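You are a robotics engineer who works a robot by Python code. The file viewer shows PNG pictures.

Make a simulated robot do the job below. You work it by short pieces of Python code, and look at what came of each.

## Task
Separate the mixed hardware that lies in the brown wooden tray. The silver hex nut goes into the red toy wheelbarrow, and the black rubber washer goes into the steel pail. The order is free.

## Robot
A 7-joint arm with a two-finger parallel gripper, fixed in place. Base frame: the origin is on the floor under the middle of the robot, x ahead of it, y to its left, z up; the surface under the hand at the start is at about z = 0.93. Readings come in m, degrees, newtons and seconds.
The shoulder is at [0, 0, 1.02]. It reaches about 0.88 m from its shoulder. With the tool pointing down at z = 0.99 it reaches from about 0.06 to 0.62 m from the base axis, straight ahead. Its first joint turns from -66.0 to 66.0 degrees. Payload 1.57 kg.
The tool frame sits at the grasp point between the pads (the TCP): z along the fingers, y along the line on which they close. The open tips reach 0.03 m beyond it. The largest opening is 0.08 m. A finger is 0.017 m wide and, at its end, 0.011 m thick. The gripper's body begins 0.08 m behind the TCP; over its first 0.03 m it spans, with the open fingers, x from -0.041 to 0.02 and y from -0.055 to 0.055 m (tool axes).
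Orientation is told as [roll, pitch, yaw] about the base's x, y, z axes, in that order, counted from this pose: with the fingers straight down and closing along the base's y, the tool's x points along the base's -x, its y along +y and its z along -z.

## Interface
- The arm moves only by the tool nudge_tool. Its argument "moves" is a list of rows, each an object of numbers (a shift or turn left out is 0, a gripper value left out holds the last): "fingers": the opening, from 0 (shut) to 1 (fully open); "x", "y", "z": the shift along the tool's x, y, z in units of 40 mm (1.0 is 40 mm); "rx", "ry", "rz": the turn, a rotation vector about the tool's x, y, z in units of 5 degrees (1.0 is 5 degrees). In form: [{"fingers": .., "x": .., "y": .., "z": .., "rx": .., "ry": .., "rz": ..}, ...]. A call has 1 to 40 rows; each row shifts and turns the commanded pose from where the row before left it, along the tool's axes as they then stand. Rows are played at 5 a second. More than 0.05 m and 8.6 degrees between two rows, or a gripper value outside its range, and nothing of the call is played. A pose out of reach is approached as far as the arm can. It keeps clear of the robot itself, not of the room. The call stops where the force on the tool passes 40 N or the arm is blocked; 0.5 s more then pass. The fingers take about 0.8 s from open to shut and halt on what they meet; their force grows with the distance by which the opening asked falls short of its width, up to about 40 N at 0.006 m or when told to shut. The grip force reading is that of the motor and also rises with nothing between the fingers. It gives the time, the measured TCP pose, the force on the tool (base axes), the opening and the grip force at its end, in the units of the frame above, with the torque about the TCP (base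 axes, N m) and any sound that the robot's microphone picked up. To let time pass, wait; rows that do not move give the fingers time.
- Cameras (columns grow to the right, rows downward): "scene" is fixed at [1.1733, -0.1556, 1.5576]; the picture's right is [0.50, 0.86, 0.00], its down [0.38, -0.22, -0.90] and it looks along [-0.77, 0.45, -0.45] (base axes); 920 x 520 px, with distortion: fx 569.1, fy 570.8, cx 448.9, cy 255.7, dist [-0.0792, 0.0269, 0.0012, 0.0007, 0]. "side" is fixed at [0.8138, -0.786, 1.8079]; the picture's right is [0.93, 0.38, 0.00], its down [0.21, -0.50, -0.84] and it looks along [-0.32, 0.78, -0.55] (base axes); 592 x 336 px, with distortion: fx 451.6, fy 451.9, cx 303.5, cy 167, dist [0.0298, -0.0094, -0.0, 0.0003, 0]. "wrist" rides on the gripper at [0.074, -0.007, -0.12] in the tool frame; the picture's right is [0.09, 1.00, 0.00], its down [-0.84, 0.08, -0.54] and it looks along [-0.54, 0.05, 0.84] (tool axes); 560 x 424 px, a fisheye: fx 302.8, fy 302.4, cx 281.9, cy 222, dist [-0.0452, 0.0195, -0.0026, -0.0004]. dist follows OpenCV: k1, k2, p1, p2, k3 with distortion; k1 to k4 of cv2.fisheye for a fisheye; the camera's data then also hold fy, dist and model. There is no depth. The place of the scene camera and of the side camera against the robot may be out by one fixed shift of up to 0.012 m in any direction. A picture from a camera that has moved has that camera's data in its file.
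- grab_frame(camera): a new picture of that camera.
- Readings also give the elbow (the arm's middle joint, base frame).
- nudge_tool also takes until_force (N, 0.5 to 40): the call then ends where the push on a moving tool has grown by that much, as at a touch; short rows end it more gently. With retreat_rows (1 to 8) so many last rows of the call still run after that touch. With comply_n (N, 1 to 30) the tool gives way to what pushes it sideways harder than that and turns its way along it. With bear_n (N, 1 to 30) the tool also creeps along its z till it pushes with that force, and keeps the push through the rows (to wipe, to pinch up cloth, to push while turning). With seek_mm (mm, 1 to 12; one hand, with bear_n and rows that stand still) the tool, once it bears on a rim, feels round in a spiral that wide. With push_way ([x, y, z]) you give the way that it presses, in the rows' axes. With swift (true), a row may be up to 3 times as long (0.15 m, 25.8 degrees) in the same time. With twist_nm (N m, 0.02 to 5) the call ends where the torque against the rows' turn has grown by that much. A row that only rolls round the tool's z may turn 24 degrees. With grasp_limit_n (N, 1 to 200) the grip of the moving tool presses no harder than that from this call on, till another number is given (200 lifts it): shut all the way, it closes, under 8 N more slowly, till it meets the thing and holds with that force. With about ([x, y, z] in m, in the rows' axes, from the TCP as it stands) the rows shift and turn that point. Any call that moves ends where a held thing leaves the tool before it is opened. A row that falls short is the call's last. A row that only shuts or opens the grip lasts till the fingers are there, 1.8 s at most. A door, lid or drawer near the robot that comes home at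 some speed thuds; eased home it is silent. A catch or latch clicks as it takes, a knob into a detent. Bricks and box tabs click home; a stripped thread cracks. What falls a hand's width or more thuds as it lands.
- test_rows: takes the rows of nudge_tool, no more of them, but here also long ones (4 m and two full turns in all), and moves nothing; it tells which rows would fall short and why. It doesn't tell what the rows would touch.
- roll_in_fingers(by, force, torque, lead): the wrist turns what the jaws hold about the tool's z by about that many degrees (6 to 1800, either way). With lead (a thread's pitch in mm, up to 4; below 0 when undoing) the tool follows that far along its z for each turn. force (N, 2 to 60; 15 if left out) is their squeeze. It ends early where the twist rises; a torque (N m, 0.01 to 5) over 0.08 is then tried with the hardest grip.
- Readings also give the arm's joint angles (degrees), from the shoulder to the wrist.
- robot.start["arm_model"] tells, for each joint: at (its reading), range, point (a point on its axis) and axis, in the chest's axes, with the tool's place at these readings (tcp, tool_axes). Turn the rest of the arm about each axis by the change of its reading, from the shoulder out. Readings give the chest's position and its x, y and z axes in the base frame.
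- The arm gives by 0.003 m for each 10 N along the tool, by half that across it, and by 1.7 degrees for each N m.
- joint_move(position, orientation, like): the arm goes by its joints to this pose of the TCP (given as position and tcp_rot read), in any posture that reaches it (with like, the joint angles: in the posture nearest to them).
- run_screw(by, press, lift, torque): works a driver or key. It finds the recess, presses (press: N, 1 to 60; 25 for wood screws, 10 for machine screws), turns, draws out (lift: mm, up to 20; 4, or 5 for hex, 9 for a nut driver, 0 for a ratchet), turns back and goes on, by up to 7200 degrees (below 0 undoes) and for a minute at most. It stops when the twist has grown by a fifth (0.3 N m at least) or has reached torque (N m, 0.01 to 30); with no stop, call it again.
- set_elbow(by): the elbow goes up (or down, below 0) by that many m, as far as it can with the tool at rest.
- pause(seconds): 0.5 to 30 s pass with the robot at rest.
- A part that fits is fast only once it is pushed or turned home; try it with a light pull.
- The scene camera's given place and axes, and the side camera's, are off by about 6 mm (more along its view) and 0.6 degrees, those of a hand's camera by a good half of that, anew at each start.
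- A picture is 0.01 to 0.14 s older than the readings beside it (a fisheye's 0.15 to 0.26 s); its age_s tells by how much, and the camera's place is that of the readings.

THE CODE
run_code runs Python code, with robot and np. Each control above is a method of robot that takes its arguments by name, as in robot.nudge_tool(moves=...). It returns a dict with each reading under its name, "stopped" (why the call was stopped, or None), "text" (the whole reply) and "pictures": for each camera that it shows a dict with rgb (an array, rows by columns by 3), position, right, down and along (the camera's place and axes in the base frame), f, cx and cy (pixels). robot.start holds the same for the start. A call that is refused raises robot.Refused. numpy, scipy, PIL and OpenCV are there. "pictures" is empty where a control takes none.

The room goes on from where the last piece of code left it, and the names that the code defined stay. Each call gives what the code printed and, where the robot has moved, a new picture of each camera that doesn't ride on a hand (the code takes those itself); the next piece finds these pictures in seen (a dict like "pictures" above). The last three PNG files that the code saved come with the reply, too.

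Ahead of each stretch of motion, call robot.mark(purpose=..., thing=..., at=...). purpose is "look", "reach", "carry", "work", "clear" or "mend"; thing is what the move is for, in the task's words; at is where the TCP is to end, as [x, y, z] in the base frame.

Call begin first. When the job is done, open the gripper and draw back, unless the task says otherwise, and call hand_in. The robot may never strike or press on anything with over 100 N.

Request:
begin()

```text
The code runs in /workdir/runs/start0.
t: 0.0
position: [0.3613, -0.0845, 1.2399]
tcp_rot: [0.1, 0.0, 0.0]
contact_force: [0.2, 0.0, -0.4]
moment: [0.01, 0.0, -0.02]
gripper_width: 0.0799
finger_force: 0.1
joint angles: [13.1, 9.8, -0.2, 69.8, 0.0, 100.7, -13.1]
elbow: [0.0902, -0.0181, 1.3778]
chest position: [-0.0, 0.0004, 1.0198]
chest axes: [[1.0, 0.0, 0.0], [0.0, 1.0, 0.0], [0.0, 0.0, 1.0]]
at 0 s; pictures: scene, side
```

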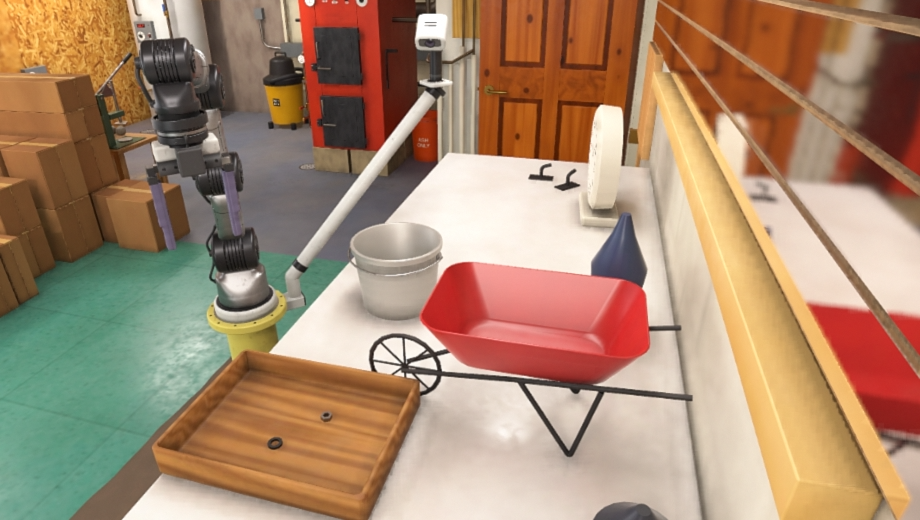

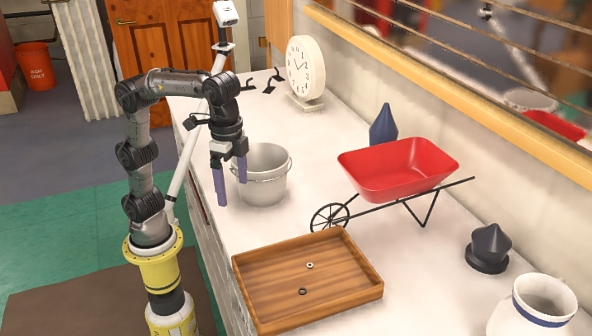

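```python
import cv2
from PIL import Image
S=robot.start
print(S.keys())
for k,v in S['pictures'].items():
    print(k,{a:(b if a!='rgb' else b.shape) for a,b in v.items()})
print(S['arm_model'])
w=robot.grab_frame(camera='wrist')
print(w.keys())
W0=w['pictures']['wrist']
print({a:(b if a!='rgb' else b.shape) for a,b in W0.items()})
Image.fromarray(W0['rgb']).resize((1120,848),Image.LANCZOS).save('w0.png')
sc=S['pictures']['scene'];sd=S['pictures']['side']
Image.fromarray(sc['rgb']).crop((140,200,700,520)).resize((1680,960),Image.LANCZOS).save('sc.png')
Image.fromarray(sd['rgb']).crop((200,120,500,336)).resize((1500,1080),Image.LANCZOS).save('sd.png')
```

```text
dict_keys(['stopped', 'text', 't', 'position', 'tcp_rot', 'contact_force', 'moment', 'gripper_width', 'finger_force', 'joint angles', 'elbow', 'chest position', 'chest axes', 'pictures', 'arm_model'])
scene {'position': array([ 1.1733, -0.1556,  1.5576]), 'right': array([0.5043, 0.8635, 0.    ]), 'down': array([ 0.3845, -0.2245, -0.8954]), 'along': array([-0.7732,  0.4516, -0.4452]), 'f': 569.1, 'cx': 448.9, 'cy': 255.7, 'fy': 570.8, 'dist': array([-0.0792,  0.0269,  0.0012,  0.0007,  0.    ]), 'model': 'radial', 'age_s': 0.098, 'rgb': (520, 920, 3)}
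wrist {'position': array([ 0.2882, -0.0907,  1.3605]), 'right': array([-9.250e-02,  9.958e-01, -3.000e-04]), 'down': array([0.8361, 0.0777, 0.5431]), 'along': array([ 0.5408,  0.05  , -0.8397]), 'f': 302.8, 'cx': 281.9, 'cy': 222.0, 'fy': 302.4, 'dist': array([-0.0452,  0.0195, -0.0026, -0.0004]), 'model': 'fisheye', 'age_s': 0.173, 'rgb': (424, 560, 3)}
side {'position': array([ 0.8138, -0.786 ,  1.8079]), 'right': array([0.9255, 0.3787, 0.    ]), 'down': array([ 0.2065, -0.5047, -0.8382]), 'along': array([-0.3174,  0.7758, -0.5453]), 'f': 451.6, 'cx': 303.5, 'cy': 167.0, 'fy': 451.9, 'dist': array([ 0.0298, -0.0094, -0.    ,  0.0003,  0.    ]), 'model': 'radial', 'age_s': 0.052, 'rgb': (336, 592, 3)}
{'at': [13.08, 9.77, -0.2, 69.77, -0.01, 100.66, -13.08], 'range': [[-64.0, 64.0], [-84.0, 118.0], [-26.0, 95.0], [2.0, 147.0], [-164.0, 164.0], [-115.0, 115.0], [-172.0, 172.0]], 'point': [[0.0, 0.0, -0.118], [0.0, 0.0, 0.0], [0.0306, -0.0071, 0.1821], [0.088, -0.0204, 0.3596], [0.1718, -0.0399, 0.4049], [0.3608, -0.0838, 0.4415], [0.3608, -0.0838, 0.3755]], 'axis': [[0.0, 0.0, -1.0], [0.2263, 0.9741, 0.0], [0.2263, 0.9741, 0.0], [0.2263, 0.9741, 0.0], [0.9572, -0.2224, 0.185], [0.2263, 0.974, -0.0001], [0.0, -0.0001, -1.0]], 'slides': [False, False, False, False, False, False, False], 'tcp': [0.3608, -0.0839, 0.2205], 'tool_axes': [[-1.0, 0.0, 0.0], [0.0, 1.0, -0.0001], [0.0, -0.0001, -1.0]]}
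dict_keys(['stopped', 'text', 'taken', 'pictures'])
{'position': array([ 0.2882, -0.0907,  1.3605]), 'right': array([-9.250e-02,  9.958e-01, -3.000e-04]), 'down': array([0.8361, 0.0777, 0.5431]), 'along': array([ 0.5408,  0.05  , -0.8397]), 'f': 302.8, 'cx': 281.9, 'cy': 222.0, 'fy': 302.4, 'dist': array([-0.0452,  0.0195, -0.0026, -0.0004]), 'model': 'fisheye', 'age_s': 0.173, 'rgb': (424, 560, 3)}
at 0 s; pictures: w0.png, sc.png, sd.png
```

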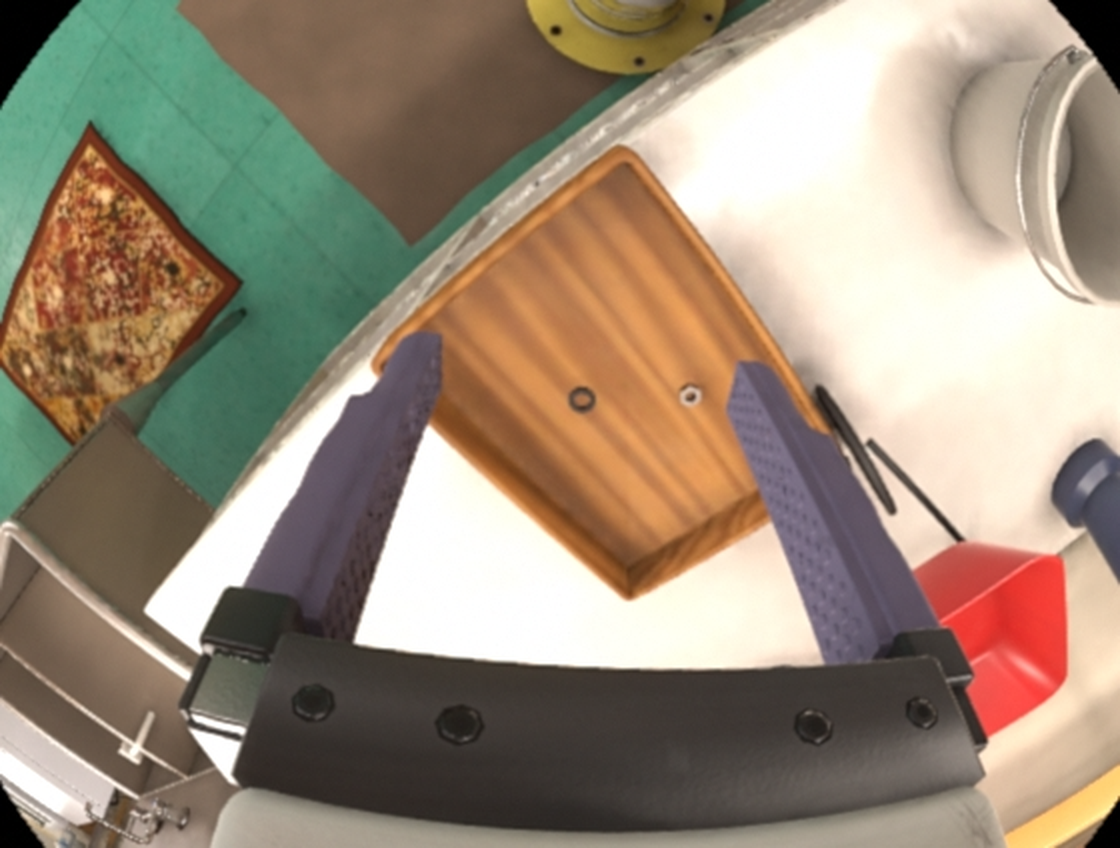

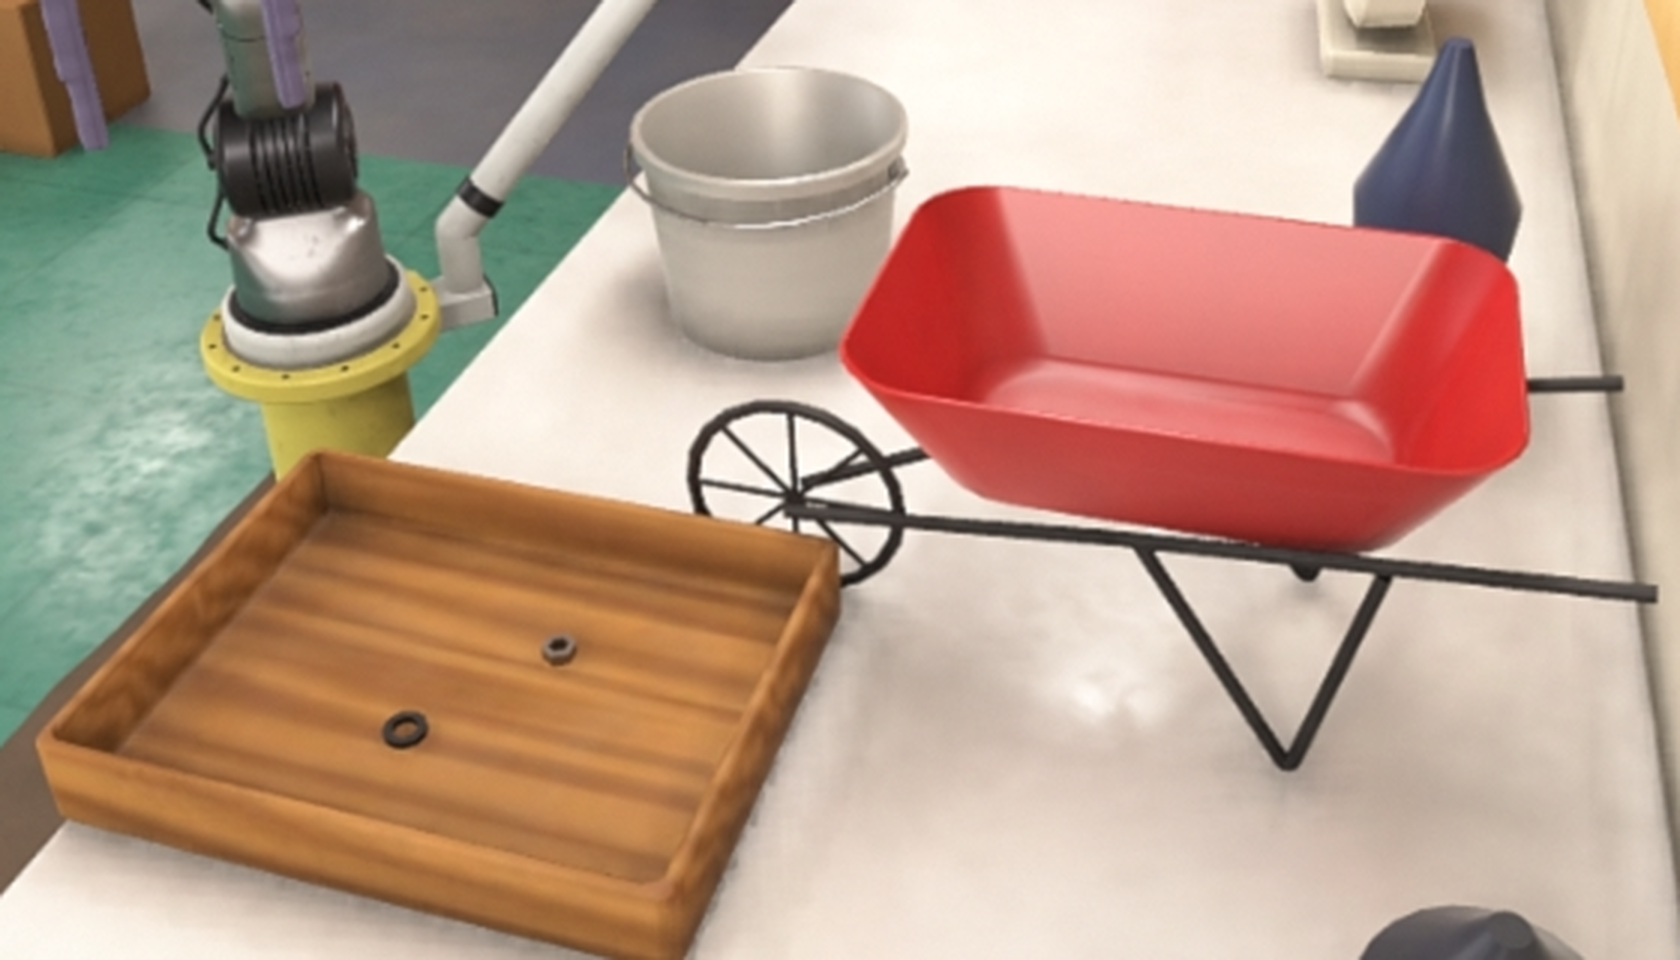

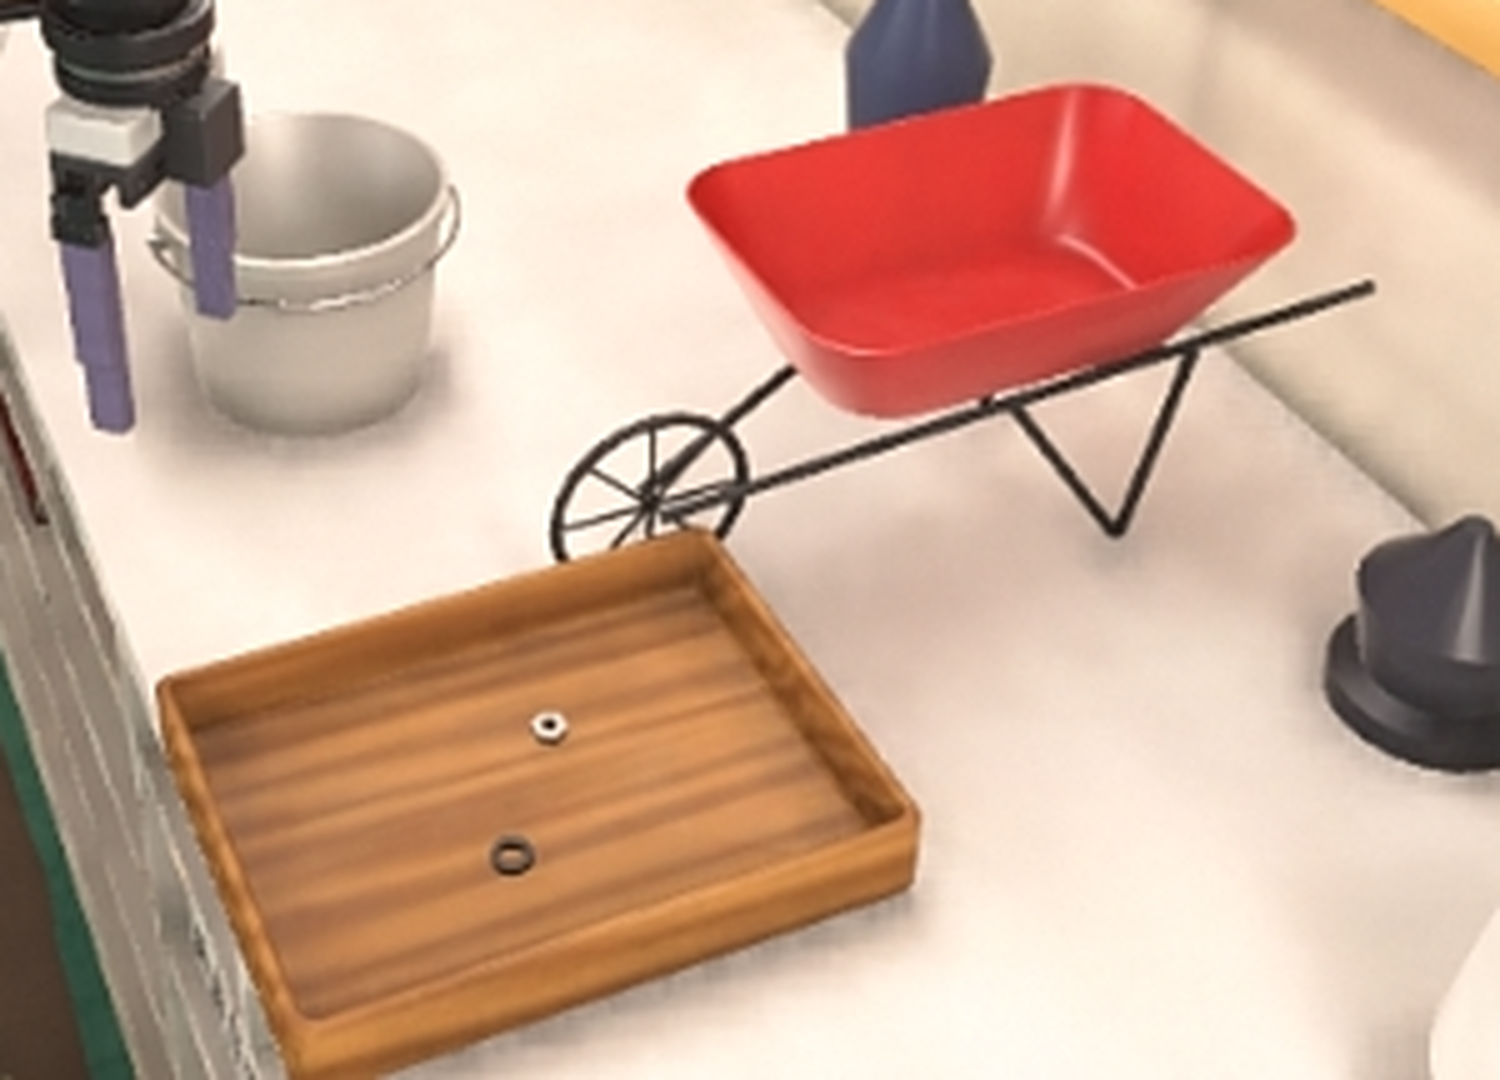

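```python
from scipy.spatial.transform import Rotation as Rot
from scipy.optimize import least_squares
def K(c): return np.array([[c['f'],0,c['cx']],[0,c.get('fy',c['f']),c['cy']],[0,0,1.]])
def RM(c):
    M=np.array([c['right'],c['down'],c['along']]).T
    u,s,vt=np.linalg.svd(M); return u@vt
def ray(c,uv):
    p=np.array([[uv]],float)
    if c['model']=='fisheye': n=cv2.fisheye.undistortPoints(p,K(c),np.array(c['dist'],float))[0,0]
    else: n=cv2.undistortPoints(p,K(c),np.array(c['dist'],float))[0,0]
    d=RM(c)@np.array([n[0],n[1],1]); return np.array(c['position']),d/np.linalg.norm(d)
def proj(c,P):
    P=np.atleast_2d(np.array(P,float)); q=(P-c['position'])@RM(c)
    if c['model']=='fisheye': r=cv2.fisheye.projectPoints(q[None],np.zeros(3),np.zeros(3),K(c),np.array(c['dist'],float))[0]
    else: r=cv2.projectPoints(q,np.zeros(3),np.zeros(3),K(c),np.array(c['dist'],float))[0]
    return r.reshape(-1,2)
def atz(c,uv,z):
    o,d=ray(c,uv); return o+d*(z-o[2])/d[2]
def tri(obs):
    A=np.zeros((3,3));b=np.zeros(3);rs=[ray(c,uv) for c,uv in obs]
    for o,d in rs:
        M=np.eye(3)-np.outer(d,d);A+=M;b+=M@o
    P=np.linalg.solve(A,b)
    return P.round(4),[round(float(np.linalg.norm(np.cross(P-o,d))),4) for o,d in rs]
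fs=lambda x,y:(140+(x+.5)/3-.5,200+(y+.5)/3-.5)
fd=lambda x,y:(200+(x+.5)/5-.5,120+(y+.5)/5-.5)
fw=lambda x,y:((x+.5)/2-.5,(y+.5)/2-.5)
pts={'nut':(fs(559,647),fd(549,726),fw(690,396)),'washer':(fs(405,729),fd(513,855),fw(582,399)),
'trayA':(fs(318,453),fd(162,685),fw(624,148)),'trayB':(fs(836,541),fd(703,532),None),'trayC':(fs(668,898),fd(916,814),fw(629,598)),'trayD':(fs(40,741),fd(297,1033),fw(376,362)),
'leg':(fs(1288,765),fd(1116,531),None)}
for k,(a,b,c) in pts.items():
    print(k,'sc+sd',tri([(sc,a),(sd,b)]))
    if c: print('   all',tri([(sc,a),(sd,b),(W0,c)]),'sc+w',tri([(sc,a),(W0,c)]),'sd+w',tri([(sd,b),(W0,c)]))
def crop(c,uv,r=20,s=20):
    x,y=int(round(uv[0])),int(round(uv[1]))
    return Image.fromarray(c['rgb']).crop((x-r,y-r,x+r,y+r)).resize((2*r*s,2*r*s),Image.BICUBIC)
im=Image.new('RGB',(1440,960))
for j,k in enumerate(['nut','washer']):
    for i,c in enumerate([sc,sd,W0]): im.paste(crop(c,pts[k][i],12,20),(480*i,480*j))
im.save('z.png')
```

```text
nut sc+sd (array([0.5013, 0.0157, 0.9469]), [0.0048, 0.0048])
   all (array([0.4995, 0.0214, 0.9448]), [0.0049, 0.0074, 0.0072]) sc+w (array([0.4978, 0.0228, 0.9503]), [0.0043, 0.0043]) sd+w (array([0.5023, 0.0273, 0.9348]), [0.0053, 0.0053])
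washer sc+sd (array([ 0.5156, -0.0691,  0.9432]), [0.0049, 0.0049])
   all (array([ 0.5136, -0.0631,  0.9398]), [0.0059, 0.0072, 0.0075]) sc+w (array([ 0.5116, -0.0611,  0.9454]), [0.005, 0.005]) sd+w (array([ 0.5168, -0.0584,  0.9296]), [0.0048, 0.0048])
trayA sc+sd (array([ 0.3157, -0.0606,  0.9782]), [0.0057, 0.0057])
   all (array([ 0.3136, -0.0564,  0.9758]), [0.0057, 0.0072, 0.0052]) sc+w (array([ 0.3138, -0.0548,  0.9829]), [0.0028, 0.0028]) sd+w (array([ 0.3132, -0.0517,  0.9626]), [0.0028, 0.0028])
trayB sc+sd (array([0.5378, 0.1578, 0.9818]), [0.0067, 0.0067])
trayC sc+sd (array([ 0.6999, -0.0038,  0.9791]), [0.0025, 0.0025])
   all (array([0.6985, 0.0017, 0.9763]), [0.0043, 0.0047, 0.0064]) sc+w (array([0.6964, 0.0028, 0.9791]), [0.0046, 0.0046]) sd+w (array([0.7017, 0.0061, 0.9713]), [0.0042, 0.0042])
trayD sc+sd (array([ 0.4775, -0.2256,  0.9772]), [0.005, 0.005])
   all (array([ 0.4768, -0.2198,  0.9732]), [0.0074, 0.0068, 0.0089]) sc+w (array([ 0.4761, -0.2162,  0.9791]), [0.0067, 0.0067]) sd+w (array([ 0.4795, -0.2173,  0.9635]), [0.0052, 0.0052])
leg sc+sd (array([0.7501, 0.2885, 0.9448]), [0.004, 0.004])
at 0 s; pictures: z.png
```

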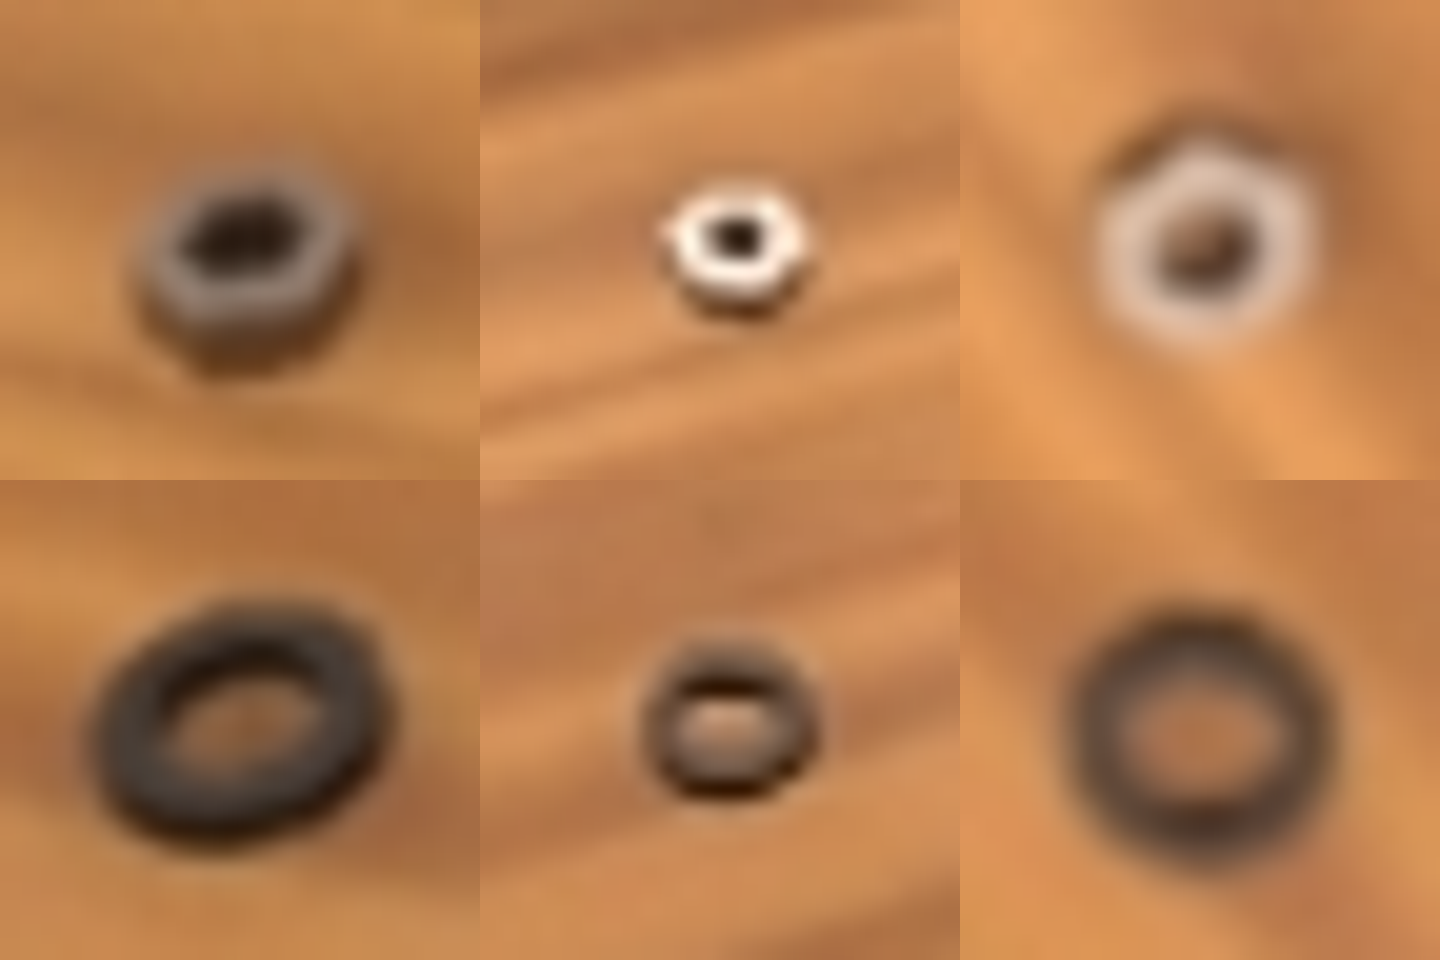

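```python
pr_sc=[fs(*p) for p in [(632,132),(660,92),(720,70),(790,67),(860,79),(905,115),(890,155),(840,180),(770,190),(700,183),(650,160)]]
pr_sd=[fd(*p) for p in [(260,117),(320,113),(390,128),(435,160),(447,195),(425,232),(370,258),(300,268),(245,263),(165,225)]]
pr_w=[fw(*p) for p in [(1075,62),(1045,100),(1030,160),(1033,230),(1055,275),(1090,300)]]
def circ(P):
    A=np.c_[2*P[:,:2],np.ones(len(P))];s=np.linalg.lstsq(A,(P[:,:2]**2).sum(1),rcond=None)[0];r=np.sqrt(s[2]+s[0]**2+s[1]**2)
    return np.round([s[0],s[1],r,np.std(np.linalg.norm(P[:,:2]-s[:2],axis=1))],4)
for z in [1.04,1.05,1.06,1.07,1.08,1.09]:
    print(z,[circ(np.array([atz(c,p,z) for p in ps])) for c,ps in [(sc,pr_sc),(sd,pr_sd),(W0,pr_w)]])
wb={'nearfront':(fs(850,372),fd(835,348)),'farfront':(fs(945,192),fd(695,178)),'farback':(fs(1500,255),fd(1110,87)),'nearback':(fs(1515,462),fd(1294,235)),'handle':(fs(1655,594),fd(1372,286)),'hub':(fs(793,498),fd(652,505))}
for k,(a,b) in wb.items(): print(k,tri([(sc,a),(sd,b)]))
print('bottom far back',tri([(sc,fs(1365,410)),(sd,fd(1065,238))]))
# top-down maps
def ortho(c,z,x0=0.1,x1=0.9,y0=-0.3,y1=0.6,res=0.0015):
    xs=np.arange(x1,x0,-res);ys=np.arange(y1,y0,-res)
    X,Y=np.meshgrid(xs,ys,indexing='ij');P=np.c_[X.ravel(),Y.ravel(),np.full(X.size,z)]
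    uv=proj(c,P).reshape(X.shape+(2,)).astype(np.float32)
    return cv2.remap(c['rgb'],uv[...,0],uv[...,1],cv2.INTER_CUBIC)
def grid(I,x1=0.9,y1=0.6,res=0.0015,st=0.1):
    I=I.copy()
    for i in range(20):
        p=int(round(i*st/res));cv2.line(I,(0,p),(I.shape[1],p),(0,120,255),1);cv2.line(I,(p,0),(p,I.shape[0]),(0,120,255),1)
        cv2.putText(I,'%.3g'%round(x1-i*st,4),(2,p-2),0,.4,(0,0,255));cv2.putText(I,'%.3g'%round(y1-i*st,4),(p+2,12),0,.4,(0,0,255))
    return I
Image.fromarray(np.hstack([grid(ortho(c,1.14)) for c in (sc,sd,W0)])).save('o.png')
```

```text
1.04 [array([0.1544, 0.308 , 0.1023, 0.003 ]), array([0.2142, 0.308 , 0.0945, 0.0019]), array([0.2353, 0.2978, 0.0938, 0.0008])]
1.05 [array([0.1741, 0.2991, 0.1003, 0.003 ]), array([0.222 , 0.2937, 0.0933, 0.0019]), array([0.2369, 0.2857, 0.0908, 0.0008])]
1.06 [array([0.1938, 0.2901, 0.0984, 0.0029]), array([0.2298, 0.2795, 0.0921, 0.0019]), array([0.2386, 0.2735, 0.0879, 0.0007])]
1.07 [array([0.2134, 0.2811, 0.0964, 0.0029]), array([0.2376, 0.2652, 0.0908, 0.0018]), array([0.2402, 0.2614, 0.085 , 0.0007])]
1.08 [array([0.2331, 0.2722, 0.0944, 0.0028]), array([0.2454, 0.251 , 0.0896, 0.0018]), array([0.2419, 0.2493, 0.0821, 0.0007])]
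1.09 [array([0.2528, 0.2632, 0.0924, 0.0028]), array([0.2532, 0.2367, 0.0884, 0.0018]), array([0.2435, 0.2372, 0.0791, 0.0007])]
nearfront (array([0.6097, 0.1331, 1.1404]), [0.0025, 0.0025])
farfront (array([0.4962, 0.2494, 1.1487]), [0.0026, 0.0026])
farback (array([0.6914, 0.448 , 1.1474]), [0.0046, 0.0046])
nearback (array([0.8109, 0.3299, 1.1425]), [0.005, 0.005])
handle (array([0.8575, 0.3752, 1.0902]), [0.0031, 0.0031])
hub (array([0.511 , 0.1474, 0.9985]), [0.0047, 0.0047])
bottom far back (array([0.6871, 0.3741, 1.0813]), [0.0032, 0.0032])
at 0 s; pictures: o.png
```

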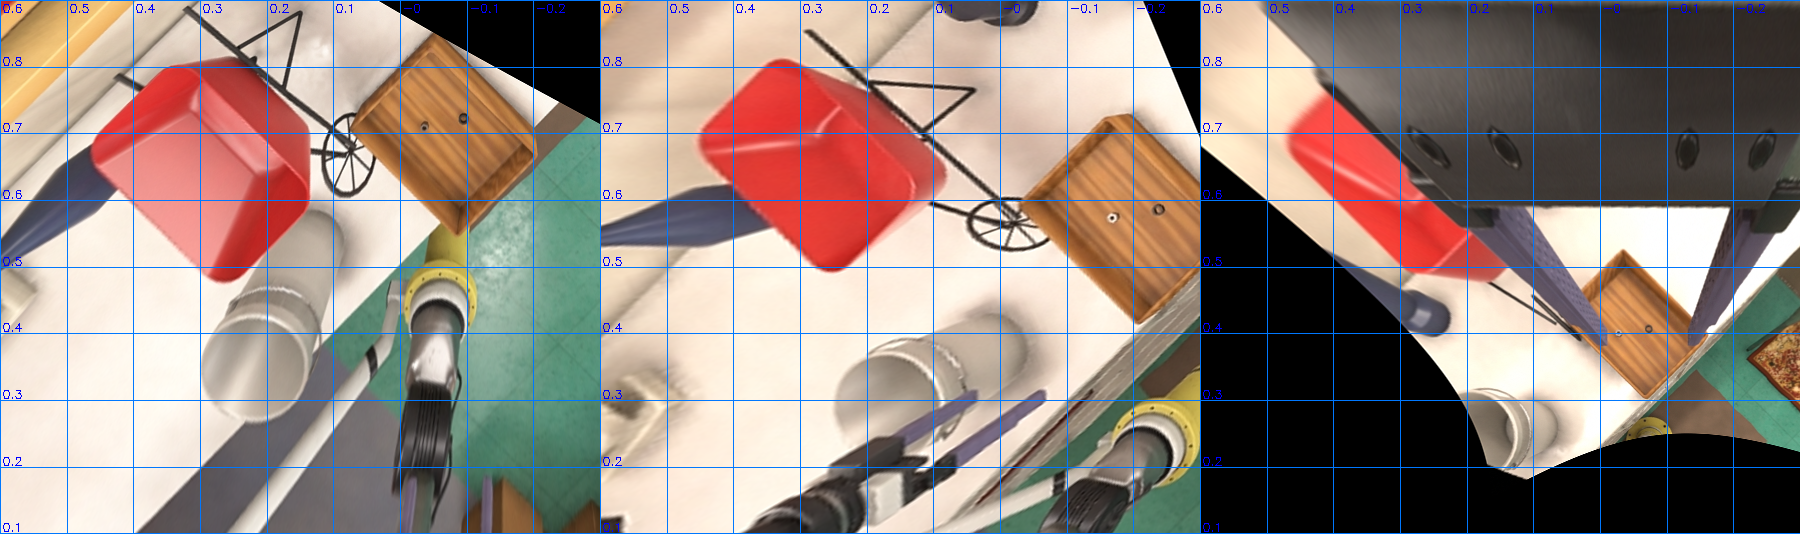

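```python
print('pole base',tri([(sc,(297,268)),(sd,(170,198))]),'pole top',tri([(sc,(435,87)),(sd,(223,48))]),'cam',tri([(sc,(432,30)),(sd,(225,14))]))
print('vase top',tri([(sc,(626,214)),(sd,(386,103))]))
R0=np.diag([-1.,1,-1])
def Rof(rpy): return Rot.from_euler('xyz',rpy,degrees=True).as_matrix()@R0
def pose(r): return np.array(r['position'],float),Rof(r['tcp_rot'])
def rows_from(p0,Ra,poses):
    rows=[];p=np.array(p0,float);R=Ra
    for q,Rq,f in poses:
        d=R.T@(q-p)/0.04; rv=np.degrees(Rot.from_matrix(R.T@Rq).as_rotvec())/5
        row=dict(x=float(d[0]),y=float(d[1]),z=float(d[2]),rx=float(rv[0]),ry=float(rv[1]),rz=float(rv[2]))
        if f is not None: row['fingers']=float(f)
        rows.append(row);p=np.array(q,float);R=Rq
    return rows
from scipy.interpolate import BSpline
def path(p0,Ra,ctrl,Rb,n,f0=None,f1=None,rs=(0,1),fr=(0,1)):
    C=np.array([p0]+list(ctrl),float);k=min(2,len(C)-1)
    t=np.r_[np.zeros(k),np.linspace(0,1,len(C)-k+1),np.ones(k)]
    D=BSpline(t,C,k)(np.linspace(0,1,600));L=np.r_[0,np.cumsum(np.linalg.norm(np.diff(D,axis=0),axis=1))]
    rv=Rot.from_matrix(Ra.T@Rb).as_rotvec();out=[]
    for i in range(1,n+1):
        u=i/n;s=0.15*u+0.85*(0.5-0.5*np.cos(np.pi*u))
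        q=np.array([np.interp(s*L[-1],L,D[:,j]) for j in range(3)])
        a=np.clip((s-rs[0])/(rs[1]-rs[0]),0,1)
        f=None if f1 is None else f0+(f1-f0)*np.clip((s-fr[0])/(fr[1]-fr[0]),0,1)
        out.append((q,Ra@Rot.from_rotvec(rv*a).as_matrix(),f))
    return out
p0,Ra=pose(S)
for name,q,rpy in [('nut',[0.5,0.024,0.97],[0,0,5]),('washer',[0.513,-0.06,0.97],[0,0,0]),('wb',[0.615,0.252,1.115],[0,0,20]),('wbhi',[0.615,0.252,1.21],[0,0,20]),('wb tilt',[0.61,0.255,1.115],[0,-20,25]),('wbhi tilt',[0.59,0.24,1.22],[0,-20,25]),('pail',[0.243,0.258,1.02],[0,0,45]),('pailhi',[0.243,0.258,1.2],[0,0,45])]:
    print(name,robot.test_rows(moves=rows_from(p0,Ra,[(np.array(q),Rof(rpy),None)]))['text'])
ims=[]
for i,c in enumerate([sc,sd,W0]):
    P=atz(c,pts['nut'][i],0.945)
    ims.append(ortho(c,0.945,P[0]-.02,P[0]+.02,P[1]-.02,P[1]+.02,0.0001)[:400,:400])
Image.fromarray(np.hstack(ims)).save('o.png')
```

```text
pole base (array([-0.0224,  0.1282,  0.9373]), [0.0035, 0.0035]) pole top (array([0.0022, 0.4891, 1.3205]), [0.0053, 0.0053]) cam (array([0.0424, 0.4593, 1.4457]), [0.009, 0.009])
vase top (array([0.5537, 0.5544, 1.1883]), [0.0044, 0.0044])
nut every row is in reach
washer every row is in reach
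wb would fall short: row 1 (row 1: joint 6 at its end (1 is at the shoulder); short by 0.124 m and 5.0 degrees; no clear posture reaches the last pose from here)
wbhi would fall short: row 1 (row 1: joint 6 at its end (1 is at the shoulder); short by 0.2 m and 10.0 degrees; no clear posture reaches the last pose from here)
wb tilt every row is in reach
wbhi tilt would fall short: row 1 (row 1: the arm is stretched; short by 0.063 m and 5.0 degrees; no clear posture reaches the last pose from here; it does with the tool turned by [13.0, -27.0, 0.0] degrees about the base axes)
pail every row is in reach
pailhi every row is in reach
at 0 s; pictures: scene, side, o.png
```

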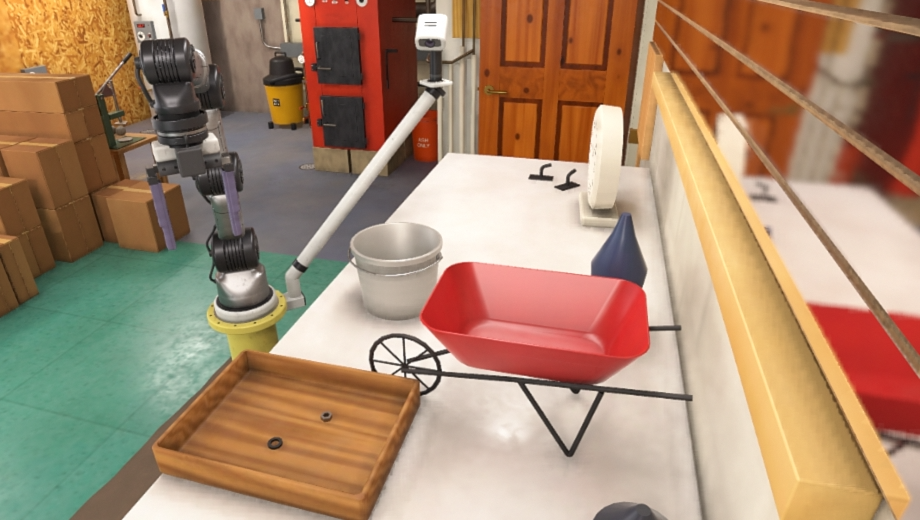

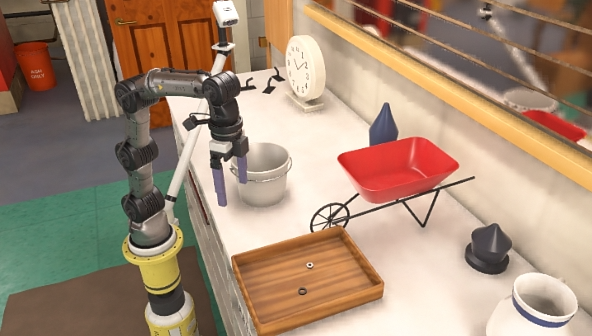

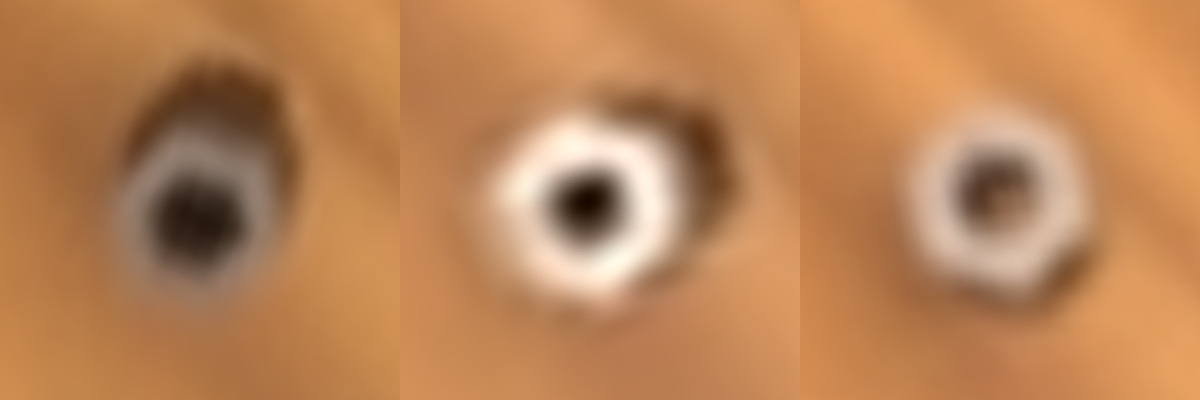

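```python
robot.mark(purpose='reach',thing='silver hex nut',at=[0.499,0.025,0.97])
tgt=np.array([0.499,0.025,1.02])
ps=path(p0,Ra,[[0.495,0.022,1.14],tgt],Rof([0,0,8]),13,1.0,0.5)
rows=rows_from(p0,Ra,ps)
print(robot.test_rows(moves=rows)['text'])
r=robot.nudge_tool(moves=rows);print(r['text'])
W1=robot.grab_frame(camera='wrist')['pictures']['wrist'];r1=r
Image.fromarray(W1['rgb']).resize((1120,848),Image.LANCZOS).save('w1.png')
print(proj(W1,[[0.499,0.025,0.945],[0.513,-0.06,0.94]]))
```

```text
every row is in reach
t: 3.1
position: [0.4977, 0.0259, 1.0198]
tcp_rot: [-0.1, 0.0, 8.0]
contact_force: [-0.5, 0.0, -0.1]
moment: [0.0, -0.01, -0.01]
gripper_width: 0.0402
finger_force: 0.1
joint angles: [-3.0, 25.7, 12.6, 72.0, -0.1, 69.7, -4.9]
elbow: [0.2177, 0.0141, 1.3156]
joints allow a turn about the tool's z of: [170.0, -160.0]
chest position: [-0.0, 0.0004, 1.0198]
chest axes: [[1.0, 0.0, 0.0], [0.0, 1.0, 0.0], [0.0, 0.0, 1.0]]
[[284.59391934 157.83896341]
 [167.0219567  151.59369063]]
at 3 s; pictures: scene, side, w1.png
```

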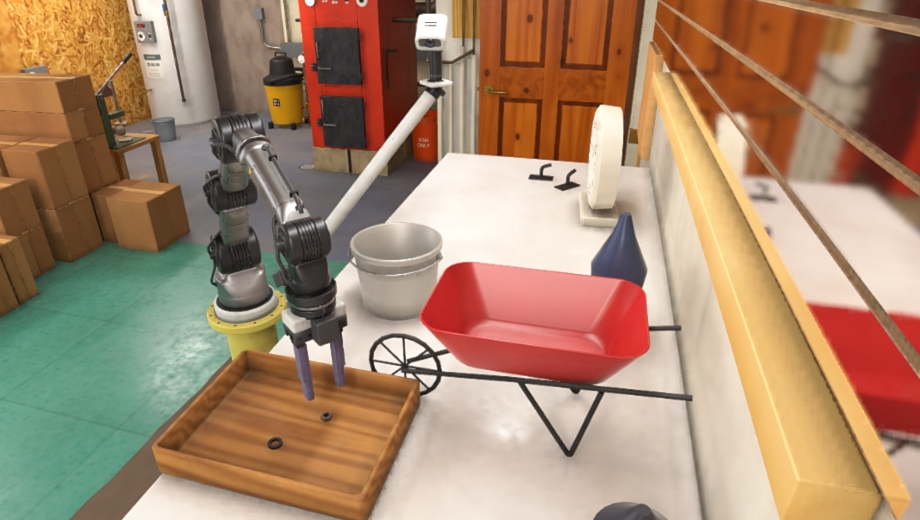

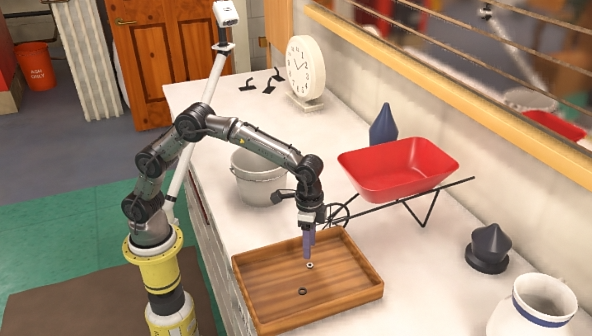

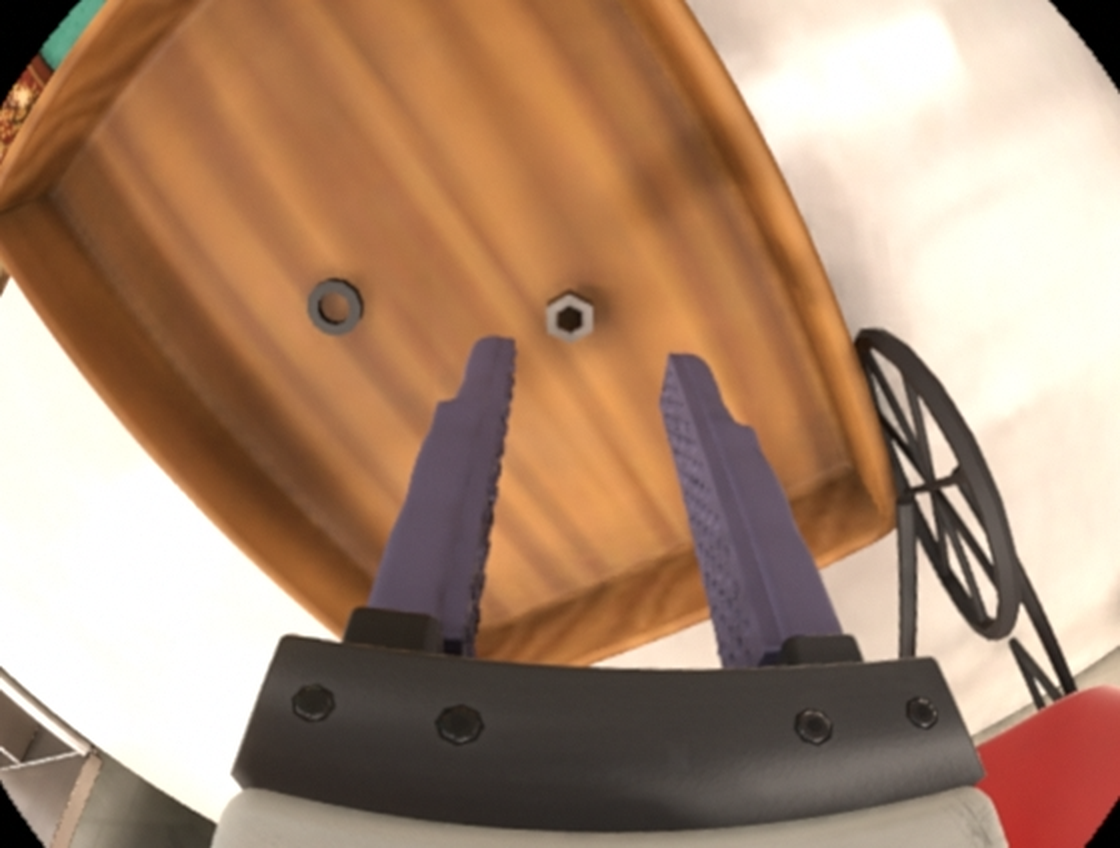

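```python
p1,R1=pose(r1)
print('nut',tri([(W0,fw(690,396)),(W1,fw(570,318))]),'washer',tri([(W0,fw(582,399)),(W1,fw(334.5,307.5))]))
print('trayC..',atz(W1,fw(570,318),0.943),atz(W1,fw(334.5,307.5),0.939))
def overlay(c,r,box,s,extra=[]):
    p,R=pose(r);g=r['gripper_width']/2
    I=np.array(Image.fromarray(c['rgb']).crop(box).resize(((box[2]-box[0])*s,(box[3]-box[1])*s),Image.BICUBIC))
    f=lambda P:((proj(c,P)-box[:2]+.5)*s-.5).round().astype(np.int32)
    for sg in(-1,1):
        T=np.array([[.0085,sg*g,.03],[.0085,sg*(g+.011),.03],[-.0085,sg*(g+.011),.03],[-.0085,sg*g,.03]])
        cv2.polylines(I,[f(p+T@R.T)],True,(0,255,0),1)
        T=np.array([[.0085,sg*g,.03],[.0085,sg*g,-.03],[-.0085,sg*g,-.03],[-.0085,sg*g,.03]])
        cv2.polylines(I,[f(p+T@R.T)],True,(0,255,255),1)
    for P in extra: cv2.circle(I,tuple(int(a) for a in f(P)[0]),3,(255,0,0),-1)
    return I
Image.fromarray(overlay(W1,r1,(210,125,390,260),7)).save('a.png')
a=overlay(seen['scene'],r1,(280,340,370,430),8,[[0.499,0.025,0.943]]);b=overlay(seen['side'],r1,(280,220,340,280),12,[[0.499,0.025,0.943]])
Image.fromarray(np.hstack([a,b])).save('b.png')
sc1,sd1=seen['scene'],seen['side']
ims=[]
for P in ([0.499,0.025,0.943],[0.514,-0.06,0.939]):
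    I=ortho(W1,P[2],P[0]-.02,P[0]+.02,P[1]-.02,P[1]+.02,0.00006)[:660,:660]
    ims.append(grid(I,P[0]+.02,P[1]+.02,0.00006,0.01))
Image.fromarray(np.hstack(ims)).save('o.png')
```

```text
nut (array([0.4935, 0.0241, 0.9606]), [0.0005, 0.0005]) washer (array([ 0.51  , -0.0566,  0.9497]), [0.0002, 0.0002])
trayC.. [0.50037076 0.02544654 0.943     ] [ 0.51494994 -0.06023737  0.939     ]
at 3 s; pictures: a.png, b.png, o.png
```

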